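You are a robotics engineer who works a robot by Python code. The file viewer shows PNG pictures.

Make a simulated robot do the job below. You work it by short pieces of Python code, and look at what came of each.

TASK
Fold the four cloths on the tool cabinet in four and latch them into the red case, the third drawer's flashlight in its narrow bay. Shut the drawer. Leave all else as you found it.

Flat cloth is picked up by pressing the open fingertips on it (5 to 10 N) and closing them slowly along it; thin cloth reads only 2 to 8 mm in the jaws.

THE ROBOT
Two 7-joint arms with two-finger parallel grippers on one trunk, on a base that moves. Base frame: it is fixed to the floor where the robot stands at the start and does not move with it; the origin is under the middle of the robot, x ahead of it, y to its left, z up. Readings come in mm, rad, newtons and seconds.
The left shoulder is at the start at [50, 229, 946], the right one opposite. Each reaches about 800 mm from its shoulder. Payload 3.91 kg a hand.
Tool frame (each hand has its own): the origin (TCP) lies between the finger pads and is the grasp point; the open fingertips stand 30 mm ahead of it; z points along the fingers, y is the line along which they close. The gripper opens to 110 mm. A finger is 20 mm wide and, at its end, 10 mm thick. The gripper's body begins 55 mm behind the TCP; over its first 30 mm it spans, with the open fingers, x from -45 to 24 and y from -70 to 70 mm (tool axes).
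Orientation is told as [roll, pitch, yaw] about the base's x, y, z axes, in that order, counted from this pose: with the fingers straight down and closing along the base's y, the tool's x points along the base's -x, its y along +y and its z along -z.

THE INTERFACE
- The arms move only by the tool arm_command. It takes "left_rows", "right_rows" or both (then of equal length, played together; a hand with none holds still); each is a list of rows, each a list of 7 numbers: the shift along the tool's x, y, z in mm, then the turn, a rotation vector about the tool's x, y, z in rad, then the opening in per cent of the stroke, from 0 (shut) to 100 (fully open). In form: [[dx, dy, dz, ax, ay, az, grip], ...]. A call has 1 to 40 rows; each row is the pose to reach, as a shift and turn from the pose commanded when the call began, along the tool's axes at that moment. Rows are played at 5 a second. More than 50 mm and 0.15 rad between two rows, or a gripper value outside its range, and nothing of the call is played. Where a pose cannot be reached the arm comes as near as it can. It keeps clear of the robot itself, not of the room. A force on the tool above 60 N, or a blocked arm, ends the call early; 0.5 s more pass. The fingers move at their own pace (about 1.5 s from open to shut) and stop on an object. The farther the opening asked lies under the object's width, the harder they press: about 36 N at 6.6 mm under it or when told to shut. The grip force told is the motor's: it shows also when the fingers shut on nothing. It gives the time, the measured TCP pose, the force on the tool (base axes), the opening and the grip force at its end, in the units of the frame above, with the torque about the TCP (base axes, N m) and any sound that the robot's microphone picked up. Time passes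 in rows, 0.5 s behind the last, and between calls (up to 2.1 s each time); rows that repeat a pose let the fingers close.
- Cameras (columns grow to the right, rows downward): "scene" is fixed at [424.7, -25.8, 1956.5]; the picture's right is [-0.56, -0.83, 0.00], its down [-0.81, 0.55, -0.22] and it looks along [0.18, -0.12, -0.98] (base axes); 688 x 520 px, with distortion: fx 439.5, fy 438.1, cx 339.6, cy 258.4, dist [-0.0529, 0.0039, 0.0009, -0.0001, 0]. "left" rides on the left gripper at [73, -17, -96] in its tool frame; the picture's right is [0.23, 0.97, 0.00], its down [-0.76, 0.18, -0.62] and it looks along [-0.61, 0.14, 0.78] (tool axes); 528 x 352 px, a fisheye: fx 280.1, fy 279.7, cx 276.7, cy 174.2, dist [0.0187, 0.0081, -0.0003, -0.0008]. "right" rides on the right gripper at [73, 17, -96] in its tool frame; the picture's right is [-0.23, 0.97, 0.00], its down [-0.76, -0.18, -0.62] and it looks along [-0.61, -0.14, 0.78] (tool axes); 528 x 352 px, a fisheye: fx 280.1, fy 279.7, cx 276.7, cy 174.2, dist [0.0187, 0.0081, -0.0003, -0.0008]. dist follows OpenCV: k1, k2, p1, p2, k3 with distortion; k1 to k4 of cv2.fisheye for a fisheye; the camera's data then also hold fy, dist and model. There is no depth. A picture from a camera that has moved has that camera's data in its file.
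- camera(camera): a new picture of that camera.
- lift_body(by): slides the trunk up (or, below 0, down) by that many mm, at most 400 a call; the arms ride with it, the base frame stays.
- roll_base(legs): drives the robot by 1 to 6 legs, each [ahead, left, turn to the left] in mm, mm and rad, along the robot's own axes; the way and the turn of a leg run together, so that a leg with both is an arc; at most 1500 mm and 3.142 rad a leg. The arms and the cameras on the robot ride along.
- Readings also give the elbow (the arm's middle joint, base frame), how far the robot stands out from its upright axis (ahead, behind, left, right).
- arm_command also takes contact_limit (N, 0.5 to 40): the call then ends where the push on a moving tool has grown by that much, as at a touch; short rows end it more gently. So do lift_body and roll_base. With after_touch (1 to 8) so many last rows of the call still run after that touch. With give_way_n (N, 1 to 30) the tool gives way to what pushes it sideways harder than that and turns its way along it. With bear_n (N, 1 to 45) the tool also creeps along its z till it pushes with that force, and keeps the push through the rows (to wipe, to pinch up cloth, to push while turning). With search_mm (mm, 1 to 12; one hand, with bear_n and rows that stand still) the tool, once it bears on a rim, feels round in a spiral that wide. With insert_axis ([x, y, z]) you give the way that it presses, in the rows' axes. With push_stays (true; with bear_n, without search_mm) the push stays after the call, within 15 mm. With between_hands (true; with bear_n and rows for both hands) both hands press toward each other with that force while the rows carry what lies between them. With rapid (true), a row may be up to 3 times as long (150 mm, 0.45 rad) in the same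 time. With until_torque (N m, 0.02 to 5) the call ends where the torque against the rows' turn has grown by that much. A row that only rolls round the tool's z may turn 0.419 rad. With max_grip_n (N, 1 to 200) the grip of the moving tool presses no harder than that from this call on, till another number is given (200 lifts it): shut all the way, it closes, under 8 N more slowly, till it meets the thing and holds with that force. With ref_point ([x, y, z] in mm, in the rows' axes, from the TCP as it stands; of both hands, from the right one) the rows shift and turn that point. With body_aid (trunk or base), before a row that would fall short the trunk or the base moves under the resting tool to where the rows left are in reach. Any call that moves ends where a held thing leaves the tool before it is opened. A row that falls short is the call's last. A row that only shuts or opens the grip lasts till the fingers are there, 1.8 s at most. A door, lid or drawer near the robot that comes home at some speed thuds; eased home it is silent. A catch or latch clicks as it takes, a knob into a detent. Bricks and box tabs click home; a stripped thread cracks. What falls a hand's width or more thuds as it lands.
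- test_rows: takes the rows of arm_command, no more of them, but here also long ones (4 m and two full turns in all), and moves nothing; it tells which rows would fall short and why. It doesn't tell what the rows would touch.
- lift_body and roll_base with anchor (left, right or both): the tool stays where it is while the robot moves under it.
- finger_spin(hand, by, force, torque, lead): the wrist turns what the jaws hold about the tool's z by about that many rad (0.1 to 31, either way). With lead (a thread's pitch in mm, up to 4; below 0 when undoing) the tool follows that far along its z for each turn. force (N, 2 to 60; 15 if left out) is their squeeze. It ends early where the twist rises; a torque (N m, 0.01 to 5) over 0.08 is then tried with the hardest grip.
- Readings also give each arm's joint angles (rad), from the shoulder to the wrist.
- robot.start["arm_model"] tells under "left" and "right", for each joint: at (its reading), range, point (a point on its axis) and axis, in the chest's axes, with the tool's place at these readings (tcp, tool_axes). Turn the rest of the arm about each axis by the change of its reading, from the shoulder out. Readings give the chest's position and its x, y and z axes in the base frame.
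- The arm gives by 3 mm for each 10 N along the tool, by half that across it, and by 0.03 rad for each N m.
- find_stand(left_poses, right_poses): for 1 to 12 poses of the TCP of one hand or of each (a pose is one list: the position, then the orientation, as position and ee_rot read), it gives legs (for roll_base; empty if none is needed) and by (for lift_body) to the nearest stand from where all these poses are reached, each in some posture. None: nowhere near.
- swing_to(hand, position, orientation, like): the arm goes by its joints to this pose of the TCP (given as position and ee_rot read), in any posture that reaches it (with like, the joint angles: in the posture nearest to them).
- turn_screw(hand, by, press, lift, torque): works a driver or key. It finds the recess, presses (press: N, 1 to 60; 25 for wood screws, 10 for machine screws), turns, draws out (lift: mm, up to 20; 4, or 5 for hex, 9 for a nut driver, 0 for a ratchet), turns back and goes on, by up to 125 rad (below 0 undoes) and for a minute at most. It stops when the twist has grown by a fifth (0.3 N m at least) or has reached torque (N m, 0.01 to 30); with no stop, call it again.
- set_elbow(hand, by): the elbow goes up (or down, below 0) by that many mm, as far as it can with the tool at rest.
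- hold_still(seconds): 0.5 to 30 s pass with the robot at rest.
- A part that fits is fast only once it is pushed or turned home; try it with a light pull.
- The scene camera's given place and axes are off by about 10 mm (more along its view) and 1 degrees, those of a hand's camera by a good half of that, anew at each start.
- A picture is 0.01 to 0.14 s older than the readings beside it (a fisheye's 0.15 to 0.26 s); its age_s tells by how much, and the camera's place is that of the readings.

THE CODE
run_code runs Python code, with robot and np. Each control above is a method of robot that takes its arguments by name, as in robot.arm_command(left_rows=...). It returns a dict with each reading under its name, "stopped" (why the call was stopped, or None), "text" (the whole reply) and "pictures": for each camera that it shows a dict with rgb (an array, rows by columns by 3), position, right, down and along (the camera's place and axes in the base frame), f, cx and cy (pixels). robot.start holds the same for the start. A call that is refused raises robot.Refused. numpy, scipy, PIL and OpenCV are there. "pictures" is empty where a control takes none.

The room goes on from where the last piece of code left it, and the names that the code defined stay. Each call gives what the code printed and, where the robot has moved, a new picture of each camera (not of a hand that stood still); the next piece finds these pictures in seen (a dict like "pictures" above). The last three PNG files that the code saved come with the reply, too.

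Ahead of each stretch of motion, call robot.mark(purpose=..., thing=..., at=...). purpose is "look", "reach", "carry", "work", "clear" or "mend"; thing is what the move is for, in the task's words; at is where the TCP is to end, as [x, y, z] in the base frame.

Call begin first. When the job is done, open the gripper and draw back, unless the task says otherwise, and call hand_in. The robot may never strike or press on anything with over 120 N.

Request:
begin()

```text
The code runs in /workdir/runs/start0.
t: 0.0
left_position: [372.2, 381.5, 875.5]
left_ee_rot: [0.0, 0.007, 0.009]
left_wrist_force: [0.0, 0.0, 0.0]
left_torque: [0.0, 0.0, 0.0]
left_finger_gap: 109.9
left_finger_force: 0.1
left_joint angles: [-0.283, 1.962, 0.44, 1.944, 1.972, -1.56, 0.518]
left_elbow: [102.9, 511.7, 1063.0]
right_position: [350.4, -53.9, 920.6]
right_ee_rot: [0.003, 0.0, -0.007]
right_wrist_force: [0.0, 0.0, 0.0]
right_torque: [0.0, 0.0, 0.0]
right_finger_gap: 109.9
right_finger_force: 0.1
right_joint angles: [1.981, 0.461, -1.471, 1.913, -1.126, 1.7, -1.632]
right_elbow: [311.9, -349.1, 1062.9]
trunk travel left (down, up): [-166.0, 337.0]
robot x, y, heading: [-3.4, -0.4, -0.003]
stands out: [420.0, 300.0, 580.0, 400.0]
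chest position: [0.0, -0.1, 946.6]
chest axes: [[1.0, 0.0, 0.0], [0.0, 1.0, 0.0], [0.0, 0.0, 1.0]]
at 0 s; pictures: scene, right, left
```

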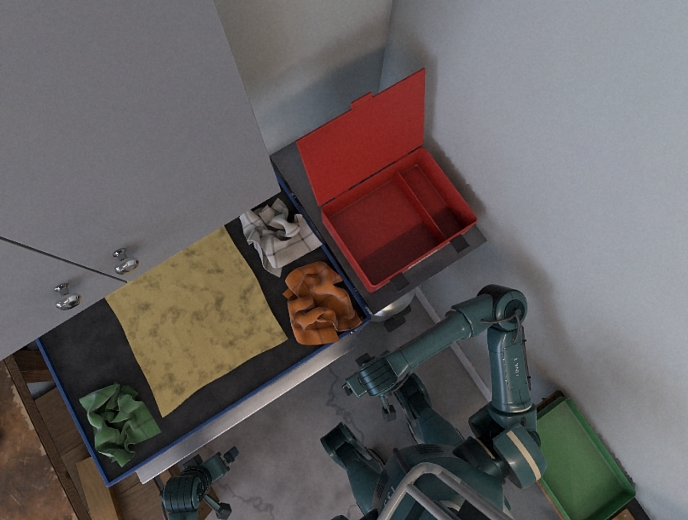

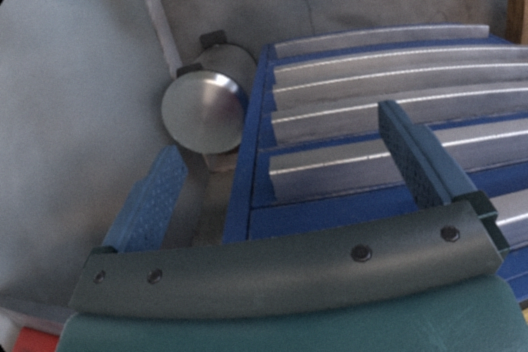

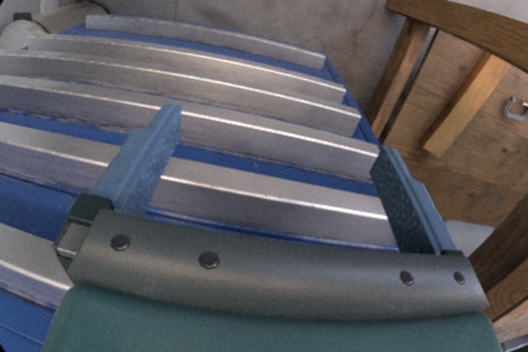

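```python
import numpy as np, cv2, json
from PIL import Image
print(robot.start.keys())
for k,v in robot.start['pictures'].items():
    print(k, {a:(b if a!='rgb' else b.shape) for a,b in v.items()})
print(robot.start['arm_model'])
print(robot.start['text'])
im=robot.start['pictures']['scene']['rgb']
Image.fromarray(im).resize((688*2,520*2),Image.LANCZOS).save('s.png')
Image.fromarray(im[50:370,220:540]).resize((320*4,320*4),Image.LANCZOS).save('s2.png')
Image.fromarray(im[180:520,0:380]).resize((380*3,340*3),Image.LANCZOS).save('s3.png')
```

```text
dict_keys(['stopped', 'text', 't', 'left_position', 'left_ee_rot', 'left_wrist_force', 'left_torque', 'left_finger_gap', 'left_finger_force', 'left_joint angles', 'left_elbow', 'right_position', 'right_ee_rot', 'right_wrist_force', 'right_torque', 'right_finger_gap', 'right_finger_force', 'right_joint angles', 'right_elbow', 'trunk travel left (down, up)', 'robot x, y, heading', 'stands out', 'chest position', 'chest axes', 'pictures', 'arm_model'])
scene {'position': array([ 424.7,  -25.8, 1956.5]), 'right': array([-0.5611, -0.8277,  0.    ]), 'down': array([-0.8075,  0.5474, -0.2198]), 'along': array([ 0.1819, -0.1233, -0.9756]), 'f': 439.5, 'cx': 339.6, 'cy': 258.4, 'fy': 438.1, 'dist': array([-0.0529,  0.0039,  0.0009, -0.0001,  0.    ]), 'model': 'radial', 'age_s': 0.08, 'rgb': (520, 688, 3)}
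right {'position': array([ 278.2,  -36.2, 1016.3]), 'right': array([0.2362, 0.9717, 0.0028]), 'down': array([ 0.7604, -0.1867,  0.622 ]), 'along': array([ 0.6049, -0.1449, -0.7831]), 'f': 280.1, 'cx': 276.7, 'cy': 174.2, 'fy': 279.7, 'dist': array([ 0.0187,  0.0081, -0.0003, -0.0008]), 'model': 'fisheye', 'age_s': 0.193, 'rgb': (352, 528, 3)}
left {'position': array([300.3, 364.1, 972.3]), 'right': array([-0.2342,  0.9722,  0.0015]), 'down': array([0.7651, 0.1833, 0.6172]), 'along': array([ 0.5998,  0.1457, -0.7868]), 'f': 280.1, 'cx': 276.7, 'cy': 174.2, 'fy': 279.7, 'dist': array([ 0.0187,  0.0081, -0.0003, -0.0008]), 'model': 'fisheye', 'age_s': 0.213, 'rgb': (352, 528, 3)}
{'left': {'at': [-0.28292, 1.9621, 0.44052, 1.94447, 1.97187, -1.56032, 0.51906], 'range': [[-1.15192, 2.96706], [-0.40143, 2.56563], [-2.56563, 2.56563], [0.03491, 2.51327], [-2.86234, 2.86234], [-2.00713, 2.00713], [-3.00197, 3.00197]], 'point': [[50.0, 164.6, 0.0], [50.0, 229.0, 0.0], [59.9, 315.0, 34.1], [102.6, 512.3, 116.1], [195.4, 481.4, 122.2], [373.4, 381.7, 118.9], [373.0, 381.6, 63.9]], 'axis': [[0.0, -1.0, 0.0], [0.9603, 0.0, -0.2791], [-0.1065, -0.9244, -0.3663], [0.1761, 0.345, -0.9219], [-0.8722, 0.4889, 0.0163], [-0.4889, -0.8723, 0.0036], [0.0068, 0.0003, 1.0]], 'slides': [False, False, False, False, False, False, False], 'tcp': [372.1, 381.6, -71.1], 'tool_axes': [[-0.9999, -0.0082, 0.0068], [-0.0082, 1.0, -0.0003], [-0.0068, -0.0003, -1.0]]}, 'right': {'at': [1.98165, 0.46007, -1.47219, 1.91358, -1.12574, 1.69908, -1.63206], 'range': [[-1.15192, 2.96706], [-0.40143, 2.56563], [-2.56563, 2.56563], [0.03491, 2.51327], [-2.86234, 2.86234], [-2.00713, 2.00713], [-3.00197, 3.00197]], 'point': [[50.0, -164.6, 0.0], [50.0, -229.0, 0.0], [126.4, -270.3, 33.3], [312.0, -348.8, 116.3], [336.5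, -256.2, 137.4], [350.4, -54.5, 164.1], [350.4, -54.3, 109.1]], 'axis': [[0.0, -1.0, 0.0], [0.3994, 0.0, -0.9168], [0.8214, -0.444, 0.3578], [-0.4375, -0.0882, 0.8949], [0.0685, 0.989, 0.131], [-0.9976, 0.0691, 0.0001], [0.0001, 0.0031, -1.0]], 'slides': [False, False, False, False, False, False, False], 'tcp': [350.5, -53.9, -25.9], 'tool_axes': [[-1.0, 0.0078, 0.0], [0.0078, 1.0, 0.0031], [0.0001, 0.0031, -1.0]]}}
t: 0.0
left_position: [372.2, 381.5, 875.5]
left_ee_rot: [0.0, 0.007, 0.009]
left_wrist_force: [0.0, 0.0, 0.0]
left_torque: [0.0, 0.0, 0.0]
left_finger_gap: 109.9
left_finger_force: 0.1
left_joint angles: [-0.283, 1.962, 0.44, 1.944, 1.972, -1.56, 0.518]
left_elbow: [102.9, 511.7, 1063.0]
right_position: [350.4, -53.9, 920.6]
right_ee_rot: [0.003, 0.0, -0.007]
right_wrist_force: [0.0, 0.0, 0.0]
right_torque: [0.0, 0.0, 0.0]
right_finger_gap: 109.9
right_finger_force: 0.1
right_joint angles: [1.981, 0.461, -1.471, 1.913, -1.126, 1.7, -1.632]
right_elbow: [311.9, -349.1, 1062.9]
trunk travel left (down, up): [-166.0, 337.0]
robot x, y, heading: [-3.4, -0.4, -0.003]
stands out: [420.0, 300.0, 580.0, 400.0]
chest position: [0.0, -0.1, 946.6]
chest axes: [[1.0, 0.0, 0.0], [0.0, 1.0, 0.0], [0.0, 0.0, 1.0]]
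at 0 s; pictures: s.png, s2.png, s3.png
```

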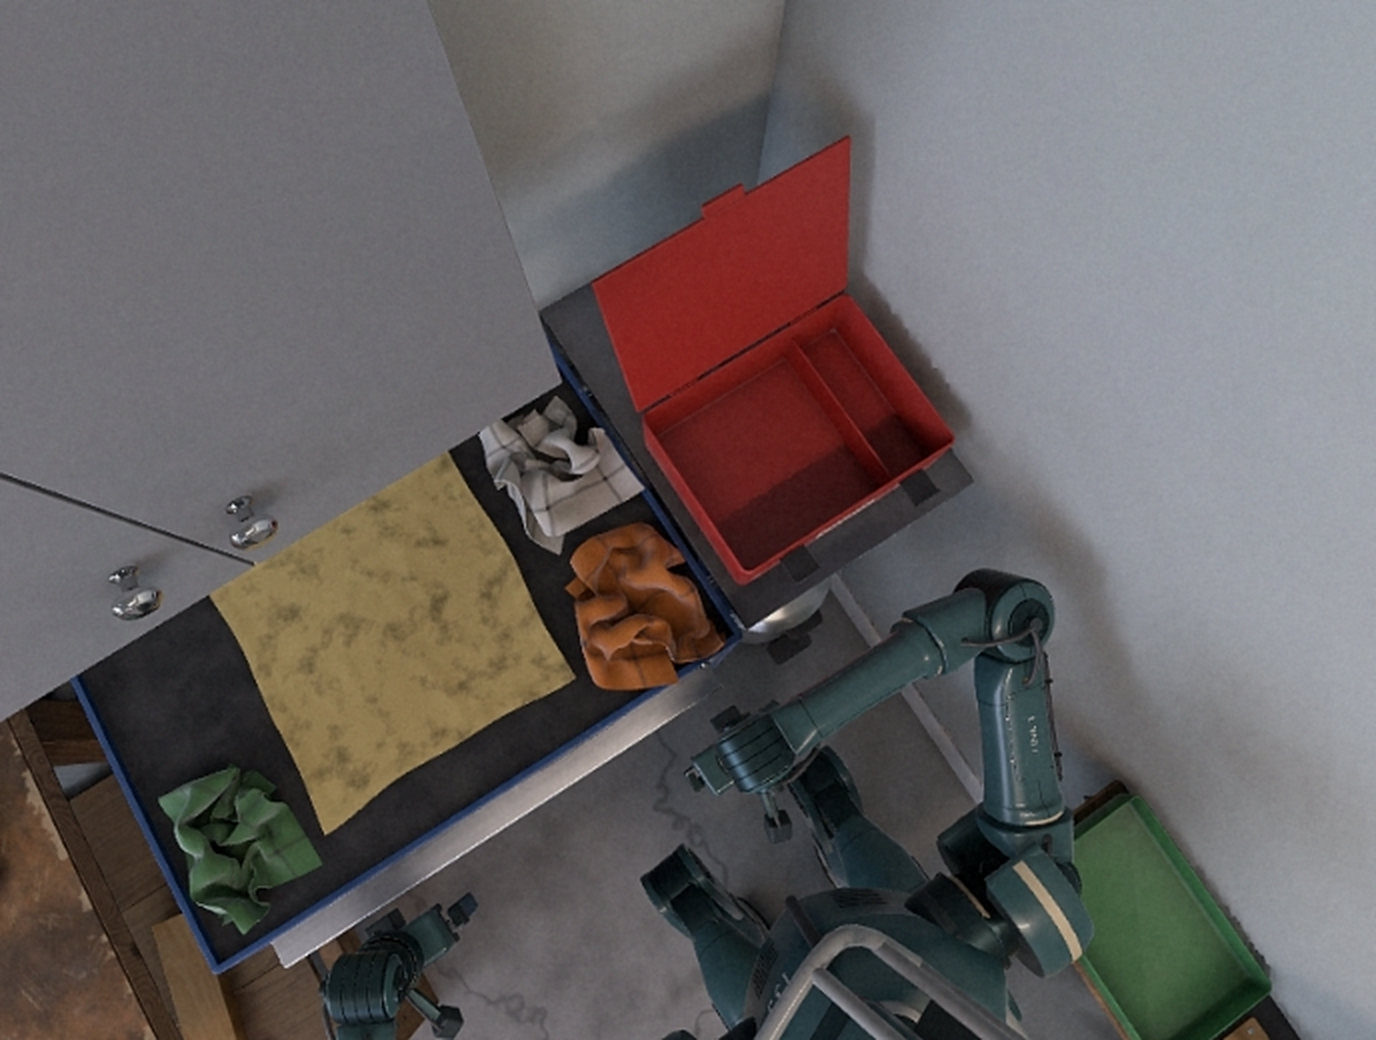

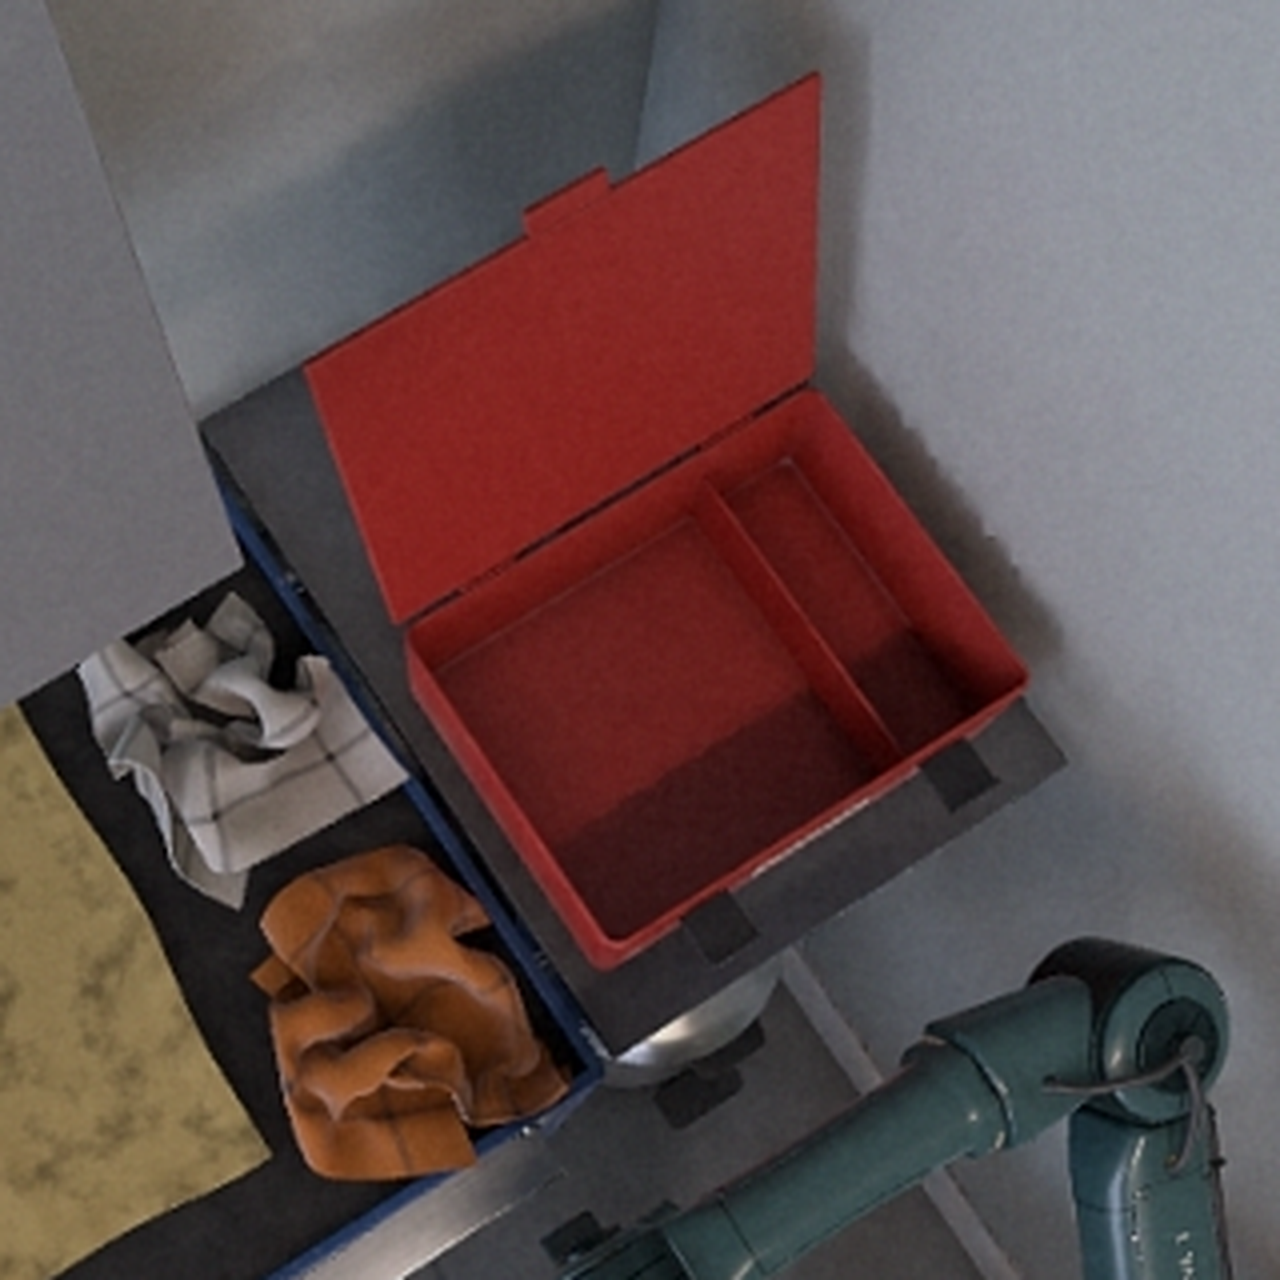

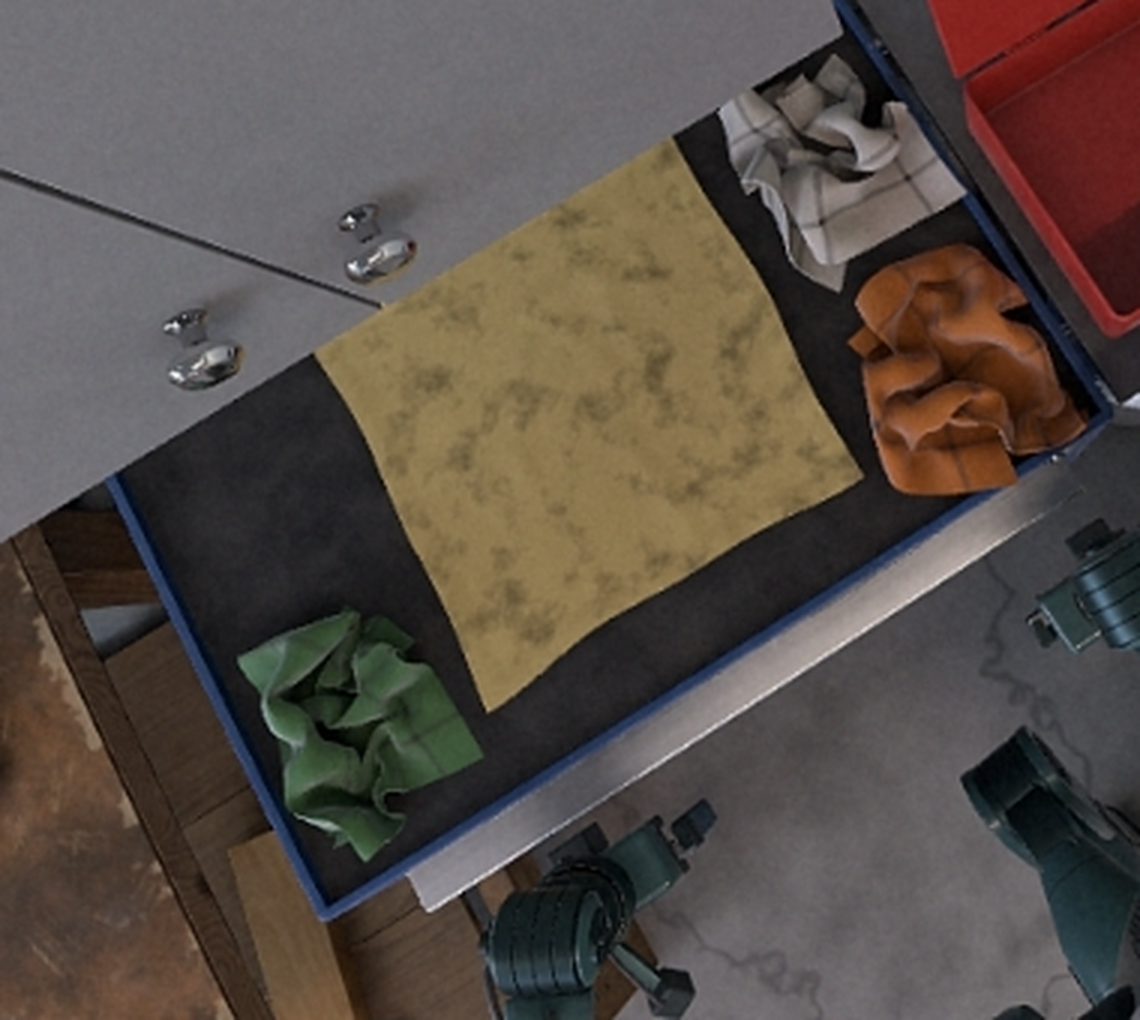

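```python
from scipy.spatial.transform import Rotation as Rot
from scipy.optimize import least_squares
def camR(c): 
    M=np.array([c['right'],c['down'],c['along']],float).T
    u,s,vt=np.linalg.svd(M); return u@vt
def K(c): return np.array([[c['f'],0,c['cx']],[0,c['fy'],c['cy']],[0,0,1.]])
def ray(c,uv):
    p=np.array(uv,float).reshape(-1,1,2)
    if c['model']=='fisheye':
        x=(p[:,0,0]-c['cx'])/c['f']; y=(p[:,0,1]-c['cy'])/c['fy']
        td=np.hypot(x,y); th=td.copy(); k=c['dist']
        for i in range(20):
            th=td/(1+k[0]*th**2+k[1]*th**4+k[2]*th**6+k[3]*th**8)
        s=np.sin(th)/np.maximum(td,1e-9)
        d=np.stack([x*s,y*s,np.cos(th)],1)
    else:
        n=cv2.undistortPoints(p,K(c),np.array(c['dist'],float)).reshape(-1,2)
        d=np.c_[n,np.ones(len(n))]; d/=np.linalg.norm(d,axis=1)[:,None]
    d=d@camR(c).T
    return d if np.ndim(uv)>1 else d[0]
def proj(c,P):
    P=np.array(P,float); one=P.ndim==1
    q=(P.reshape(-1,3)-c['position'])@camR(c)
    if c['model']=='fisheye':
        r=np.hypot(q[:,0],q[:,1]); th=np.arctan2(r,q[:,2]); k=c['dist']
        td=th*(1+k[0]*th**2+k[1]*th**4+k[2]*th**6+k[3]*th**8)
        s=td/np.maximum(r,1e-9)
        uv=np.stack([c['cx']+c['f']*q[:,0]*s,c['cy']+c['fy']*q[:,1]*s],1)
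    else:
        x=q[:,0]/q[:,2];y=q[:,1]/q[:,2];r2=x*x+y*y;k1,k2,p1,p2,k3=c['dist']
        f=1+k1*r2+k2*r2**2+k3*r2**3
        uv=np.stack([c['cx']+c['f']*(x*f+2*p1*x*y+p2*(r2+2*x*x)),c['cy']+c['fy']*(y*f+p1*(r2+2*y*y)+2*p2*x*y)],1)
    return uv[0] if one else uv
def onplane(c,uv,val,ax=2):
    d=ray(c,uv); p=np.array(c['position'],float)
    t=(val-p[ax])/d[...,ax]
    return p+d*t[...,None] if d.ndim>1 else p+d*t
def tri(*obs):
    A=np.zeros((3,3));b=np.zeros(3);L=[]
    for c,uv in obs:
        d=ray(c,uv);M=np.eye(3)-np.outer(d,d);A+=M;b+=M@c['position'];L.append((M,c['position']))
    P=np.linalg.solve(A,b)
    return P.round(1),[round(float(np.linalg.norm(M@(P-p))),1) for M,p in L]
def crop(c,name,box=None,s=3,gain=1.0,grid=True):
    im=c['rgb']
    if box is None: box=(0,0,im.shape[1],im.shape[0])
    x0,y0,x1,y1=box
    a=im[y0:y1,x0:x1].astype(np.float32)
    if gain!=1: a=255*(a/255)**(1/gain)
    a=cv2.resize(a,None,fx=s,fy=s,interpolation=cv2.INTER_CUBIC).clip(0,255).astype(np.uint8).copy()
    if grid:
        st=50 if (x1-x0)>250 else (20 if (x1-x0)>110 else 10)
        for x in range((x0+st-1)//st*st,x1,st):
            X=int((x-x0+.5)*s); cv2.line(a,(X,0),(X,10),(255,255,0),1); cv2.putText(a,str(x),(X+2,22),0,0.45,(255,255,0),1)
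            for y in range((y0+st-1)//st*st,y1,st):
                Y=int((y-y0+.5)*s); cv2.drawMarker(a,(X,Y),(0,255,255),cv2.MARKER_CROSS,5,1)
        for y in range((y0+st-1)//st*st,y1,st):
            Y=int((y-y0+.5)*s); cv2.line(a,(0,Y),(10,Y),(255,255,0),1); cv2.putText(a,str(y),(12,Y+4),0,0.45,(255,255,0),1)
    Image.fromarray(a).save(name)
np.set_printoptions(precision=3,suppress=True,linewidth=150)
P0=robot.start['pictures']
crop(P0['right'],'r.png',s=2.5,gain=1.3)
crop(P0['left'],'l.png',s=2.5,gain=1.3)
crop(P0['scene'],'s.png',(260,240,460,420),s=6,gain=1.5)
```

```text
at 0 s; pictures: r.png, l.png, s.png
```

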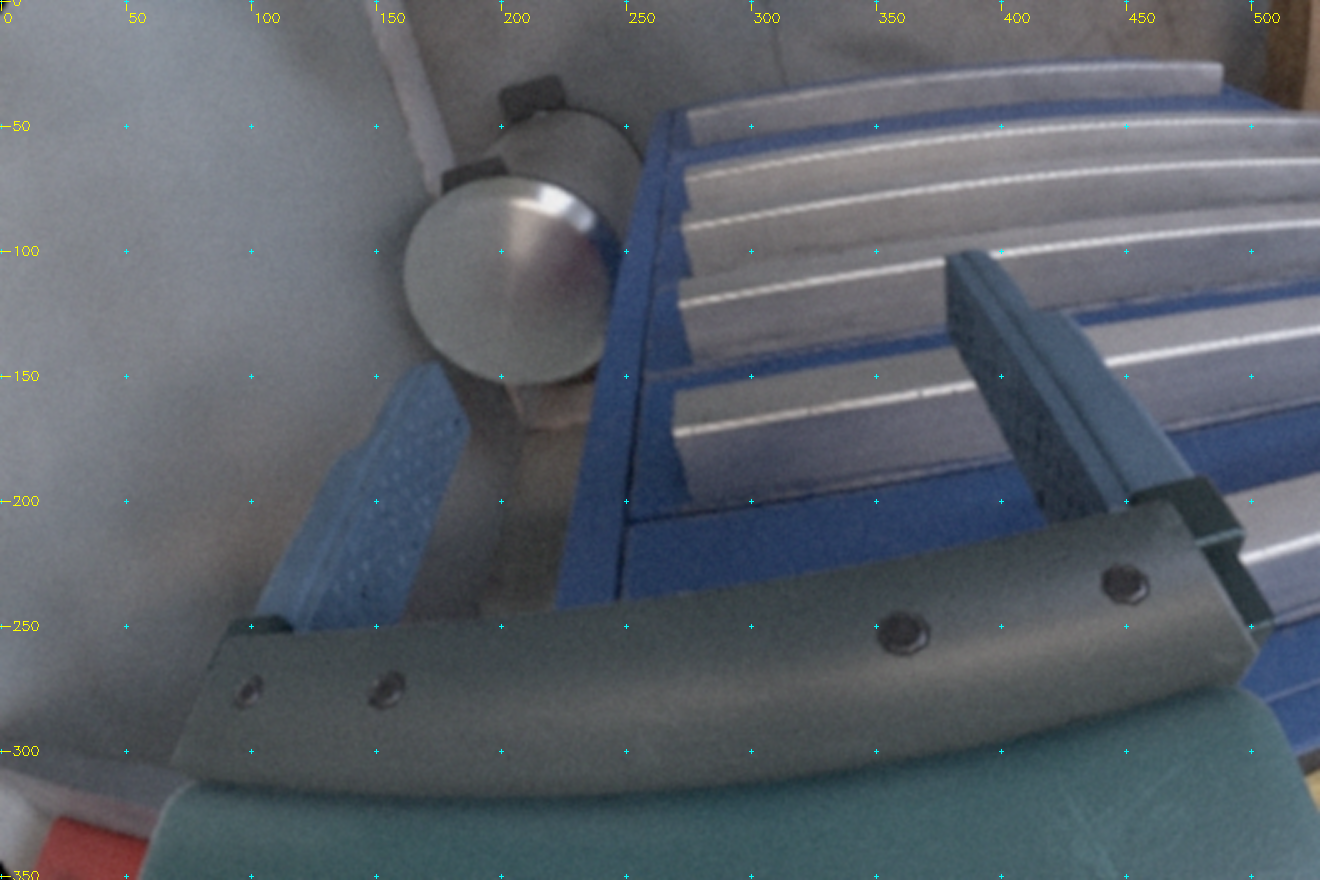

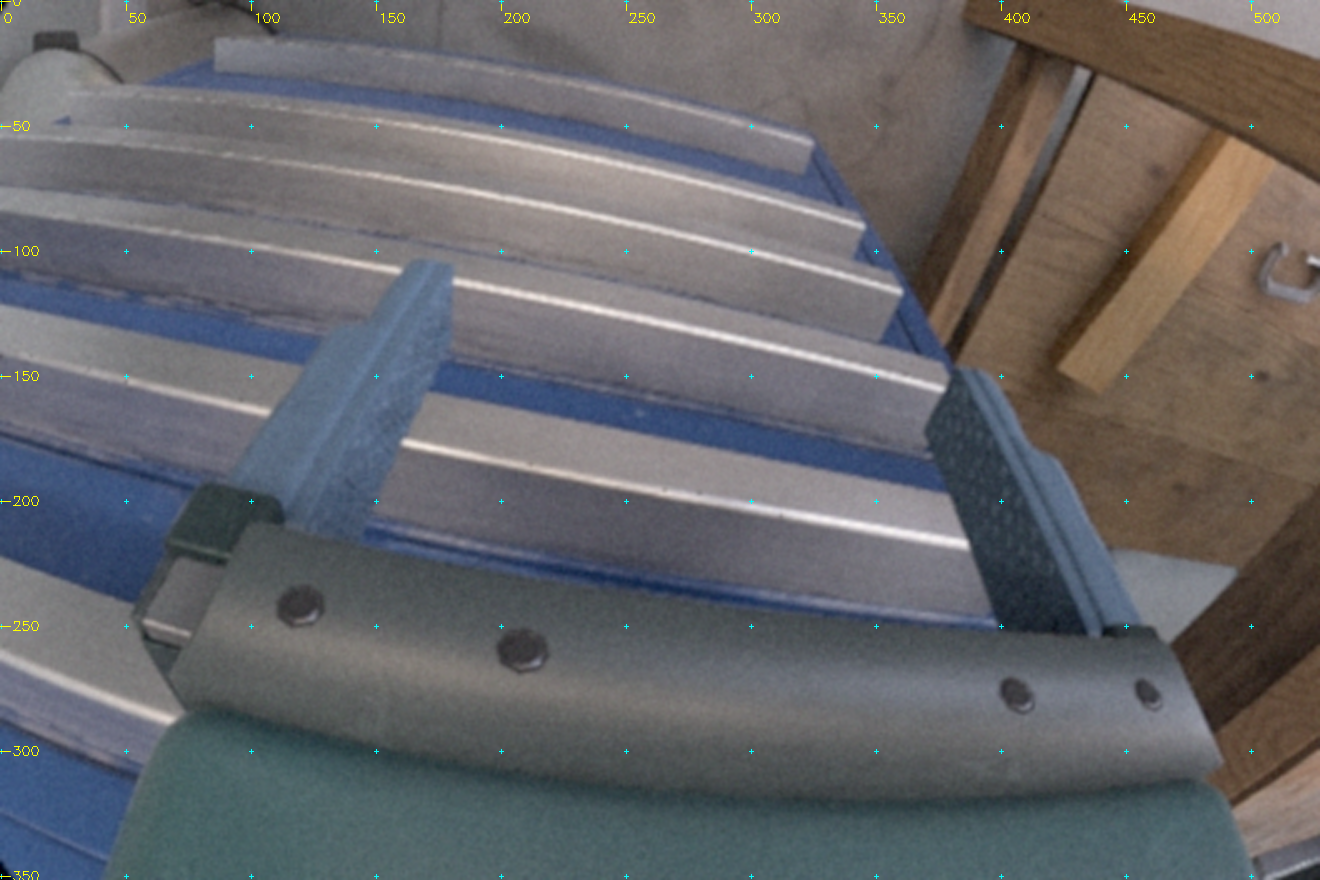

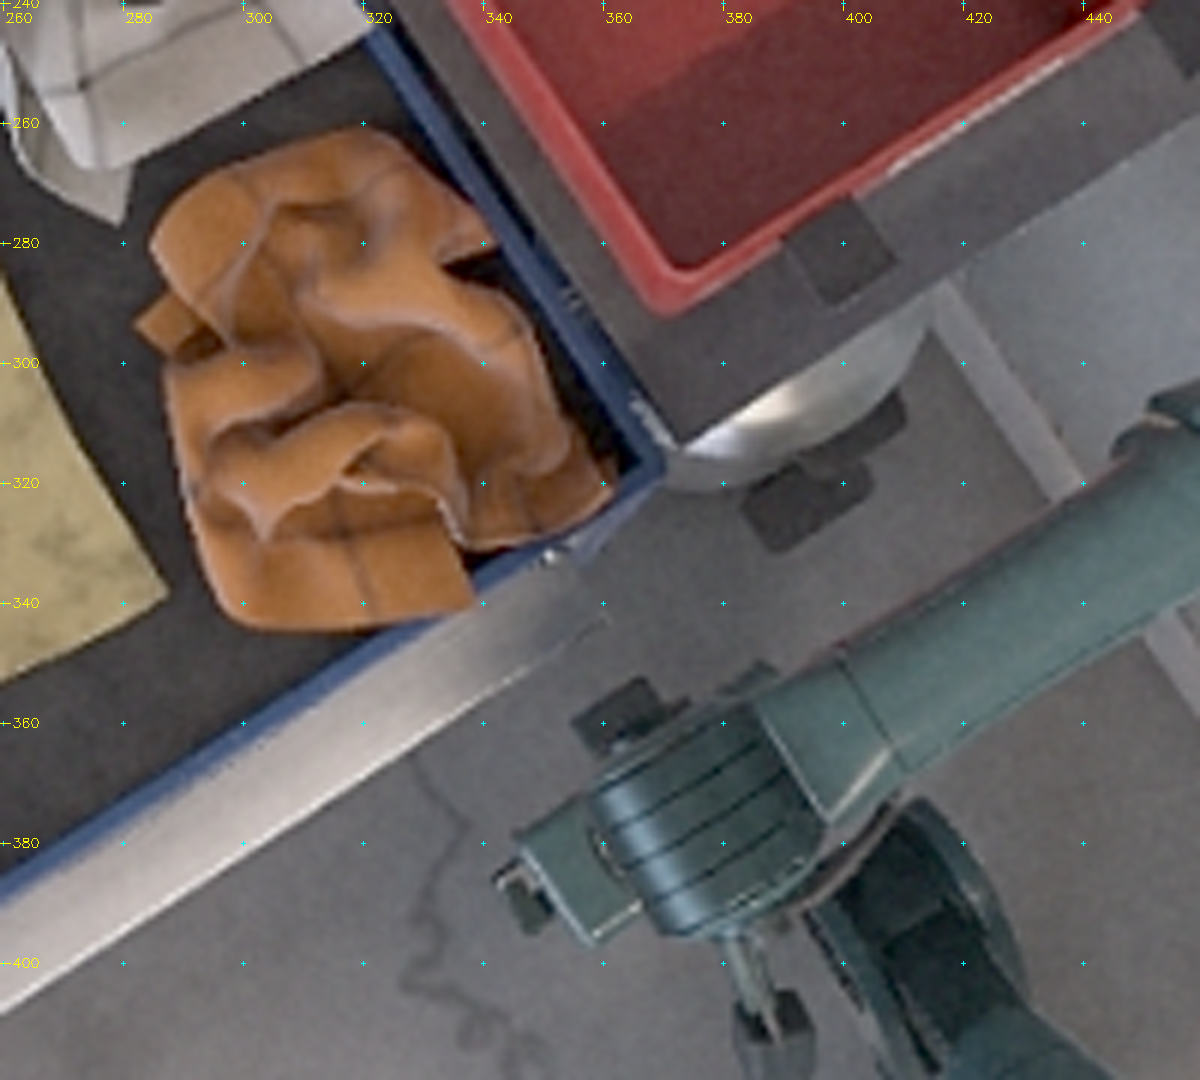

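```python
S,Rr,Ll=P0['scene'],P0['right'],P0['left']
print('H6 right end',tri((Rr,(275,45.5)),(Ll,(86,16.5))))
print('H6 left end',tri((Rr,(488,25.5)),(Ll,(325,57.5))))
print('H5 right end',tri((Rr,(273.5,72)),(Ll,(27,37))))
for X in (430,440,450,460):
    print(X)
    for n,uv in dict(H6=(275,45.5),H5=(273.5,72),H4=(272.5,91),H3=(271,122),H2=(269,173),H1=(510,220)).items():
        print('  R',n,onplane(Rr,uv,X,0))
    for n,uv in dict(H6=(325,57.5),H5=(346,90),H4=(360,116),H3=(379,155),H2=(300,202),H1=(35,274)).items():
        print('  L',n,onplane(Ll,uv,X,0))
for z in (800,850,900):
    print(z,[onplane(S,uv,z) for uv in [(143,483),(361,343),(109,486),(370,317),(36,339),(270,157),(486,240),(373,315)]])
```

```text
H6 right end (array([418.1, -72.4, 348.3]), [0.0, 0.0])
H6 left end (array([432.5, 507.6, 345.2]), [4.9, 4.9])
H5 right end (array([419.6, -75.1, 550.4]), [1.0, 1.0])
430
  R H6 [430.    -75.49  291.734]
  R H5 [430.    -77.664 519.825]
  R H4 [430.    -78.503 615.354]
  R H3 [430.    -79.296 716.882]
  R H2 [430.    -79.755 815.876]
  R H1 [430.     92.656 920.208]
  L H6 [430.   510.51 332.91]
  L H5 [430.    512.747 543.642]
  L H4 [430.    510.529 641.651]
  L H3 [430.    507.572 735.79 ]
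  L H2 [430.    412.554 829.104]
  L H1 [430.    268.379 922.694]
440
  R H6 [440.    -78.079 244.003]
  R H5 [440.    -80.395 487.119]
  R H4 [440.    -81.29  588.941]
  R H3 [440.    -82.135 697.158]
  R H2 [440.    -82.624 802.673]
  R H1 [440.    101.145 913.878]
  L H6 [440.    521.799 283.612]
  L H5 [440.    524.208 510.592]
  L H4 [440.    521.819 616.158]
  L H3 [440.    518.634 717.555]
  L H2 [440.    416.29  818.064]
  L H1 [440.    260.999 918.87 ]
450
  R H6 [450.    -80.667 196.271]
  R H5 [450.    -83.127 454.413]
  R H4 [450.    -84.077 562.528]
  R H3 [450.    -84.974 677.433]
  R H2 [450.    -85.493 789.47 ]
  R H1 [450.    109.633 907.547]
  L H6 [450.    533.087 234.314]
  L H5 [450.    535.669 477.542]
  L H4 [450.    533.109 590.664]
  L H3 [450.    529.696 699.319]
  L H2 [450.    420.026 807.023]
  L H1 [450.    253.619 915.045]
460
  R H6 [460.    -83.255 148.54 ]
  R H5 [460.    -85.858 421.707]
  R H4 [460.    -86.863 536.115]
  R H3 [460.    -87.813 657.709]
  R H2 [460.    -88.362 776.267]
  R H1 [460.    118.122 901.217]
  L H6 [460.    544.375 185.017]
  L H5 [460.    547.13  444.492]
  L H4 [460.    544.399 565.171]
  L H3 [460.    540.758 681.084]
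  L H2 [460.    423.762 795.982]
  L H1 [460.    246.239 911.221]
800 [array([440.935, 549.994, 800.   ]), array([422.839, -91.481, 800.   ]), array([481.412, 625.867, 800.   ]), array([ 464.934, -149.331,  800.   ]), array([911.356, 619.511, 800.   ]), array([ 998.911, -174.619,  800.   ]), array([ 458.272, -533.211,  800.   ]), array([ 464.809, -158.851,  800.   ])]
850 [array([440.233, 525.1  , 850.   ]), array([422.92 , -88.642, 850.   ]), array([478.96 , 597.693, 850.   ]), array([ 463.195, -143.99 ,  850.   ]), array([890.316, 591.612, 850.   ]), array([ 974.086, -168.185,  850.   ]), array([ 456.82 , -511.274,  850.   ]), array([ 463.075, -153.098,  850.   ])]
900 [array([439.531, 500.206, 900.   ]), array([423.   , -85.802, 900.   ]), array([476.508, 569.519, 900.   ]), array([ 461.455, -138.65 ,  900.   ]), array([869.276, 563.712, 900.   ]), array([ 949.26 , -161.751,  900.   ]), array([ 455.369, -489.337,  900.   ]), array([ 461.341, -147.346,  900.   ])]
at 0 s; pictures: none, as the robot has not moved
```

```python
for X in (450,460,470):
    print(X,[onplane(Rr,uv,X,0) for uv in [(222,243),(240,140),(264,47)]],[onplane(Ll,uv,X,0) for uv in [(327,56),(361,110),(380,145)]])
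    print('   seams',[onplane(Rr,uv,X,0) for uv in [(253,208),(257,149),(520,274),(525,297),(526,302)]],[onplane(Ll,uv,X,0) for uv in [(2,325),(40,343)]])
def topview(c,name,z,xr=(350,1000),yr=(-560,640),s=1.2,gain=1.2,step=50,save=True):
    xs=np.arange(xr[1],xr[0],-1/s); ys=np.arange(yr[1],yr[0],-1/s)
    X,Y=np.meshgrid(xs,ys,indexing='ij')
    uv=proj(c,np.stack([X.ravel(),Y.ravel(),np.full(X.size,z)],1)).astype(np.float32)
    a=cv2.remap(c['rgb'],uv[:,0].reshape(X.shape),uv[:,1].reshape(X.shape),cv2.INTER_CUBIC)
    a=(255*(a/255.)**(1/gain)).astype(np.uint8).copy()
    if not save: return a
    for x in range(int(np.ceil(xr[0]/step)*step),int(xr[1]),step):
        r=int(round((xr[1]-x)*s)); cv2.putText(a,str(x),(2,r+4),0,0.42,(255,255,0),1)
        for y in range(int(np.ceil(yr[0]/step)*step),int(yr[1]),step):
            cc=int(round((yr[1]-y)*s)); cv2.drawMarker(a,(cc,r),(0,255,255),cv2.MARKER_CROSS,5,1)
    for y in range(int(np.ceil(yr[0]/step)*step),int(yr[1]),step):
        cc=int(round((yr[1]-y)*s)); cv2.putText(a,str(y),(cc-14,12),0,0.42,(255,255,0),1)
    if name: Image.fromarray(a).save(name)
    return a
topview(S,'t.png',960,s=1.25);
```

```text
450 [array([ 450.   , -125.058,  873.044]), array([ 450.   , -125.879,  708.215]), array([ 450.   , -114.055,  180.061])] [array([450.   , 543.611, 206.115]), array([450.   , 542.715, 563.195]), array([450.   , 540.598, 671.894])]
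   seams [array([450.  , -99.7 , 836.82]), array([ 450.   , -101.219,  738.633]), array([450.   ,  91.097, 952.842]), array([450.   ,  86.006, 969.704]), array([450.   ,  84.969, 973.202])] [array([450.   , 248.628, 952.266]), array([450.   , 276.187, 952.329])]
460 [array([ 460.   , -130.23 ,  864.705]), array([ 460.   , -131.099,  690.282]), array([ 460.   , -118.587,  131.386])] [array([460.   , 555.602, 154.934]), array([460.   , 554.646, 535.866]), array([460.   , 552.388, 651.827])]
   seams [array([ 460.   , -103.396,  826.372]), array([ 460.   , -105.003,  722.471]), array([460.   ,  98.506, 949.148]), array([460.   ,  93.119, 966.992]), array([460.   ,  92.022, 970.693])] [array([460.   , 240.914, 950.928]), array([460.   , 270.314, 950.995])]
470 [array([ 470.   , -135.402,  856.367]), array([ 470.   , -136.319,  672.349]), array([ 470.   , -123.119,   82.711])] [array([470.   , 567.593, 103.752]), array([470.   , 566.578, 508.538]), array([470.   , 564.178, 631.76 ])]
   seams [array([ 470.   , -107.092,  815.925]), array([ 470.   , -108.788,  706.309]), array([470.   , 105.916, 945.454]), array([470.   , 100.232, 964.28 ]), array([470.   ,  99.075, 968.184])] [array([470.   , 233.201, 949.59 ]), array([470.   , 264.442, 949.661])]
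at 0 s; pictures: t.png
```

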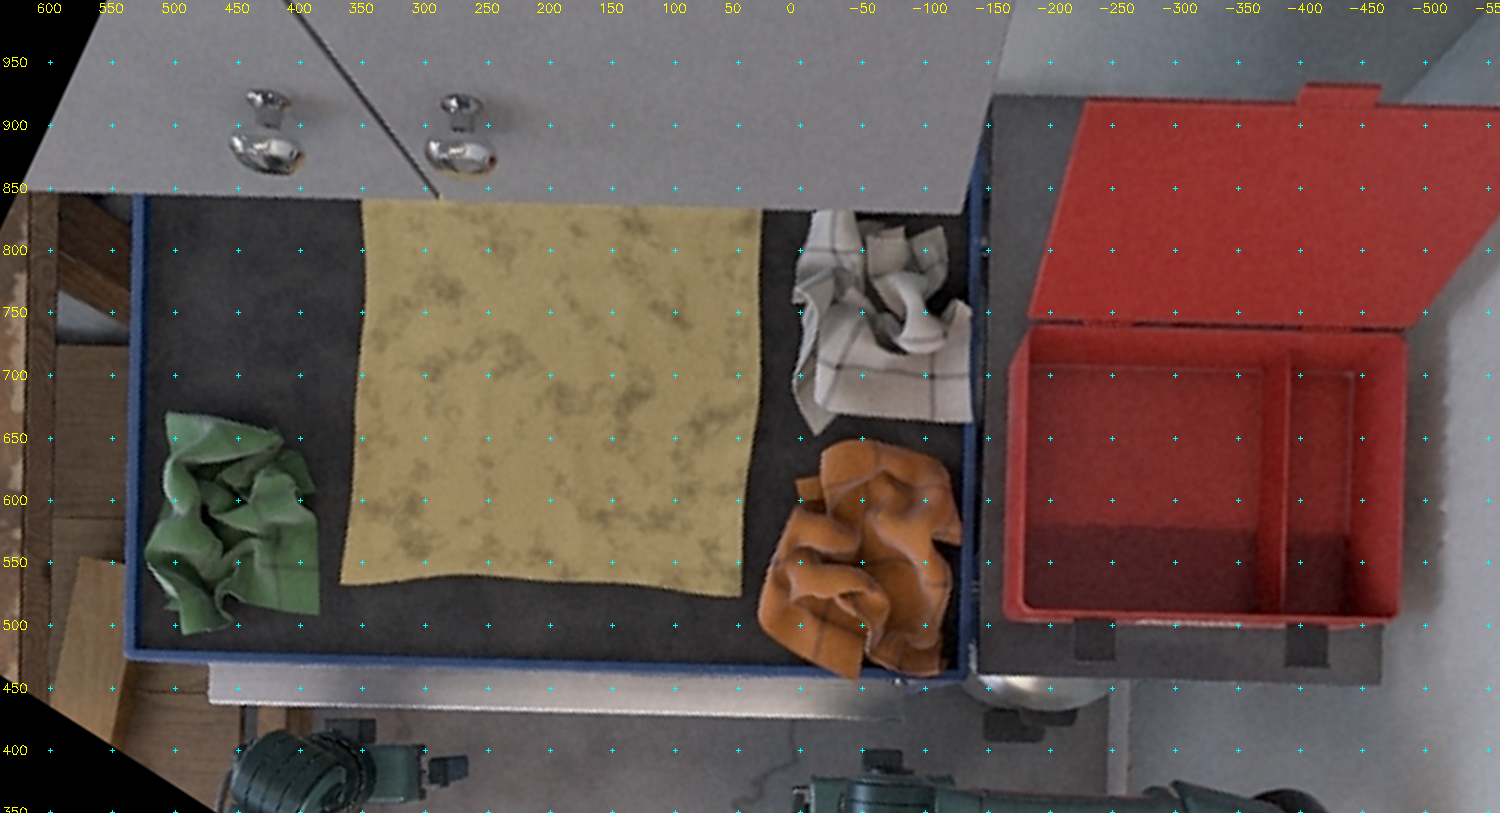

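```python
import time
for z in (0,100,200):
    print(z,'wheel',onplane(S,(322,438),z),onplane(S,(342,423),z),onplane(S,(413,373),z),'skirting',onplane(S,(414,293),z),onplane(S,(480,395),z),onplane(S,(420,287),z))
R0=np.diag([-1.,1,-1])
def Rm(rpy): return Rot.from_euler('xyz',rpy).as_matrix()@R0
def rpy(R): return Rot.from_matrix(R@R0).as_euler('xyz')
ST=dict(robot.start)
AM=robot.start['arm_model']
def fk(h,q,chest=None,axes=None):
    m=AM[h];R=np.eye(3);t=np.zeros(3);pts=[]
    for i in range(7):
        p=np.array(m['point'][i]);a=np.array(m['axis'][i]);a=a/np.linalg.norm(a)
        pts.append(R@p+t)
        Ri=Rot.from_rotvec(a*(q[i]-m['at'][i])).as_matrix()
        t=t+R@(p-Ri@p);R=R@Ri
    tcp=R@np.array(m['tcp'])+t;Rt=R@np.array(m['tool_axes']).T
    c=np.array(ST['chest position'] if chest is None else chest);A=np.array(ST['chest axes'] if axes is None else axes).T
    return A@tcp+c,A@Rt,np.array(pts)@A.T+c
print(fk('left',ST['left_joint angles']))
LOG=[]
def upd(r,show=True):
    for k,v in r.items():
        if k not in('pictures',): ST[k]=v
    LOG.append(r)
    if show:
        s='t %.1f stop=%s'%(r['t'],r['stopped'])
        for h in('left','right'):
            if h+'_position' in r:
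                s+='\n %s p%s r%s F%s gap %s gf %s elb %s'%(h[0],r[h+'_position'],r[h+'_ee_rot'],r[h+'_wrist_force'],r[h+'_finger_gap'],r[h+'_finger_force'],r[h+'_elbow'])
        print(s)
        known=('t:','left_','right_','trunk travel','robot x','stands out','chest ')
        ex=[l for l in r['text'].split('\n') if not l.startswith(known)]
        if ex: print('  >>',' | '.join(ex))
    return r
def pos(h): return np.array(ST[h+'_position'],float)
def ori(h): return Rm(ST[h+'_ee_rot'])
GR={'left':100.,'right':100.}
def mm2g(mm): return float(np.clip(mm/1.1,0,100))
def rows_from(h,poses):
    p0,Rr0=pos(h),ori(h)
    return [list(map(float,np.r_[Rr0.T@(np.array(p)-p0),Rot.from_matrix(Rr0.T@R).as_rotvec(),g])) for p,R,g in poses]
from scipy.spatial.transform import Slerp
from scipy.interpolate import PchipInterpolator
def asR(r): 
    r=np.array(r,float); return r if r.shape==(3,3) else Rm(r)
def plan(paths,v=35,w=0.12,ease=True,nmin=1,hold=0):
    """paths: {hand:[(pos,rot,grip%)...]} same length; None keeps the last. Smooth through the waypoints."""
    W={}
    for h,wp in paths.items():
        L=[(pos(h),ori(h),GR[h])]
        for p,r,g in wp:
            L.append((L[-1][0] if p is None else np.array(p,float),L[-1][1] if r is None else asR(r),L[-1][2] if g is None else g))
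        W[h]=L
    n=len(L);T=[0]
    for i in range(1,n):
        d=0.3
        for h,L in W.items():
            d=max(d,np.linalg.norm(L[i][0]-L[i-1][0])/v,np.linalg.norm(Rot.from_matrix(L[i-1][1].T@L[i][1]).as_rotvec())/w)
        T.append(T[-1]+d)
    T=np.array(T);N=max(nmin,int(np.ceil(T[-1]+(1.5 if ease else 0))))
    while True:
        if ease and N>=4:
            sp=np.ones(N);sp[0]=.5;sp[-1]=.35;sp[-2]=.75
        else: sp=np.ones(N)
        ts=np.minimum(np.cumsum(sp)/sp.sum()*T[-1],T[-1])
        out={};ok=True
        for h,L in W.items():
            P=PchipInterpolator(T,np.array([l[0] for l in L]))(ts)
            Rs=Slerp(T,Rot.from_matrix([l[1] for l in L]))(ts).as_matrix()
            G=np.interp(ts,T,[l[2] for l in L])
            PP=np.vstack([L[0][0],P]);RR=[L[0][1]]+list(Rs)
            if np.linalg.norm(np.diff(PP,axis=0),axis=1).max()>48 or max(np.linalg.norm(Rot.from_matrix(RR[i].T@RR[i+1]).as_rotvec()) for i in range(N))>0.145: ok=False
            out[h]=list(zip(P,Rs,G));out[h]+= [out[h][-1]]*hold
        if ok: return out
        N+=1
def test(paths,**kw):
    o=plan(paths,**kw)
    r=robot.test_rows(**{h+'_rows':rows_from(h,p)[:40] for h,p in o.items()})
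    print(len(list(o.values())[0]),'rows:',r['text'])
def play(o,show=True,**kw):
    n=len(list(o.values())[0])
    for i in range(0,n,40):
        r=robot.arm_command(**{h+'_rows':rows_from(h,p[i:i+40]) for h,p in o.items()},**kw)
        for h,p in o.items(): GR[h]=float(p[min(n,i+40)-1][2])
        upd(r,show)
        if r['stopped']: break
    return r
def go(paths,v=35,w=0.12,ease=True,nmin=1,hold=0,show=True,**kw):
    return play(plan(paths,v,w,ease,nmin,hold),show,**kw)
def cam(n):
    r=robot.camera(camera=n);return r['pictures'][n]
PIC={}
def snap(tag):
    PIC[tag]={n:cam(n) for n in('scene','left','right')};return PIC[tag]
PIC['0']=P0
```

```text
0 wheel [187.831 224.246   0.   ] [190.838 120.435   0.   ] [ 189.171 -249.975    0.   ] skirting [ 469.819 -460.067    0.   ] [ -49.796 -434.298    0.   ] [ 476.634 -498.649    0.   ]
100 wheel [199.937 211.466 100.   ] [202.791 112.961 100.   ] [ 201.209 -238.517  100.   ] skirting [ 467.513 -437.871  100.   ] [ -25.544 -413.419  100.   ] [ 473.98  -474.481  100.   ]
200 wheel [212.044 198.685 200.   ] [214.744 105.486 200.   ] [ 213.248 -227.059  200.   ] skirting [ 465.207 -415.675  200.   ] [  -1.292 -392.54   200.   ] [ 471.325 -450.312  200.   ]
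(array([372.155, 381.617, 875.367]), array([[-1.   , -0.008, -0.007],
       [-0.008,  1.   , -0.001],
       [ 0.007, -0.001, -1.   ]]), array([[  50.   ,  164.5  ,  946.6  ],
       [  50.   ,  228.9  ,  946.6  ],
       [  59.9  ,  314.904,  980.691],
       [ 102.603,  512.216, 1062.659],
       [ 195.426,  481.377, 1068.726],
       [ 373.489,  381.793, 1065.367],
       [ 373.079,  381.671, 1010.367]]))
at 0 s; pictures: none, as the robot has not moved
```

```python
robot.mark(purpose='reach',thing='the yellow cloth on the tool cabinet',at=[372,381,1135])
upd(robot.lift_body(by=260))
print(ST['chest position'],ST['trunk travel left (down, up)'])
p=snap('1')
crop(p['right'],'r.png',s=2.5,gain=1.3)
crop(p['left'],'l.png',s=2.5,gain=1.3)
```

```text
t 3.9 stop=None
 l p[372.0, 381.6, 1135.4] r[0.0, 0.007, 0.009] F[-0.1, -0.2, -0.1] gap 109.9 gf 0.1 elb [102.1, 512.0, 1323.0]
 r p[350.0, -54.0, 1180.2] r[0.003, 0.0, -0.008] F[-0.1, 0.0, 0.2] gap 109.9 gf 0.0 elb [312.2, -349.1, 1322.0]
[-0.1, -0.1, 1206.3] [-426.0, 77.0]
at 4 s; pictures: scene, right, left, r.png, l.png
```

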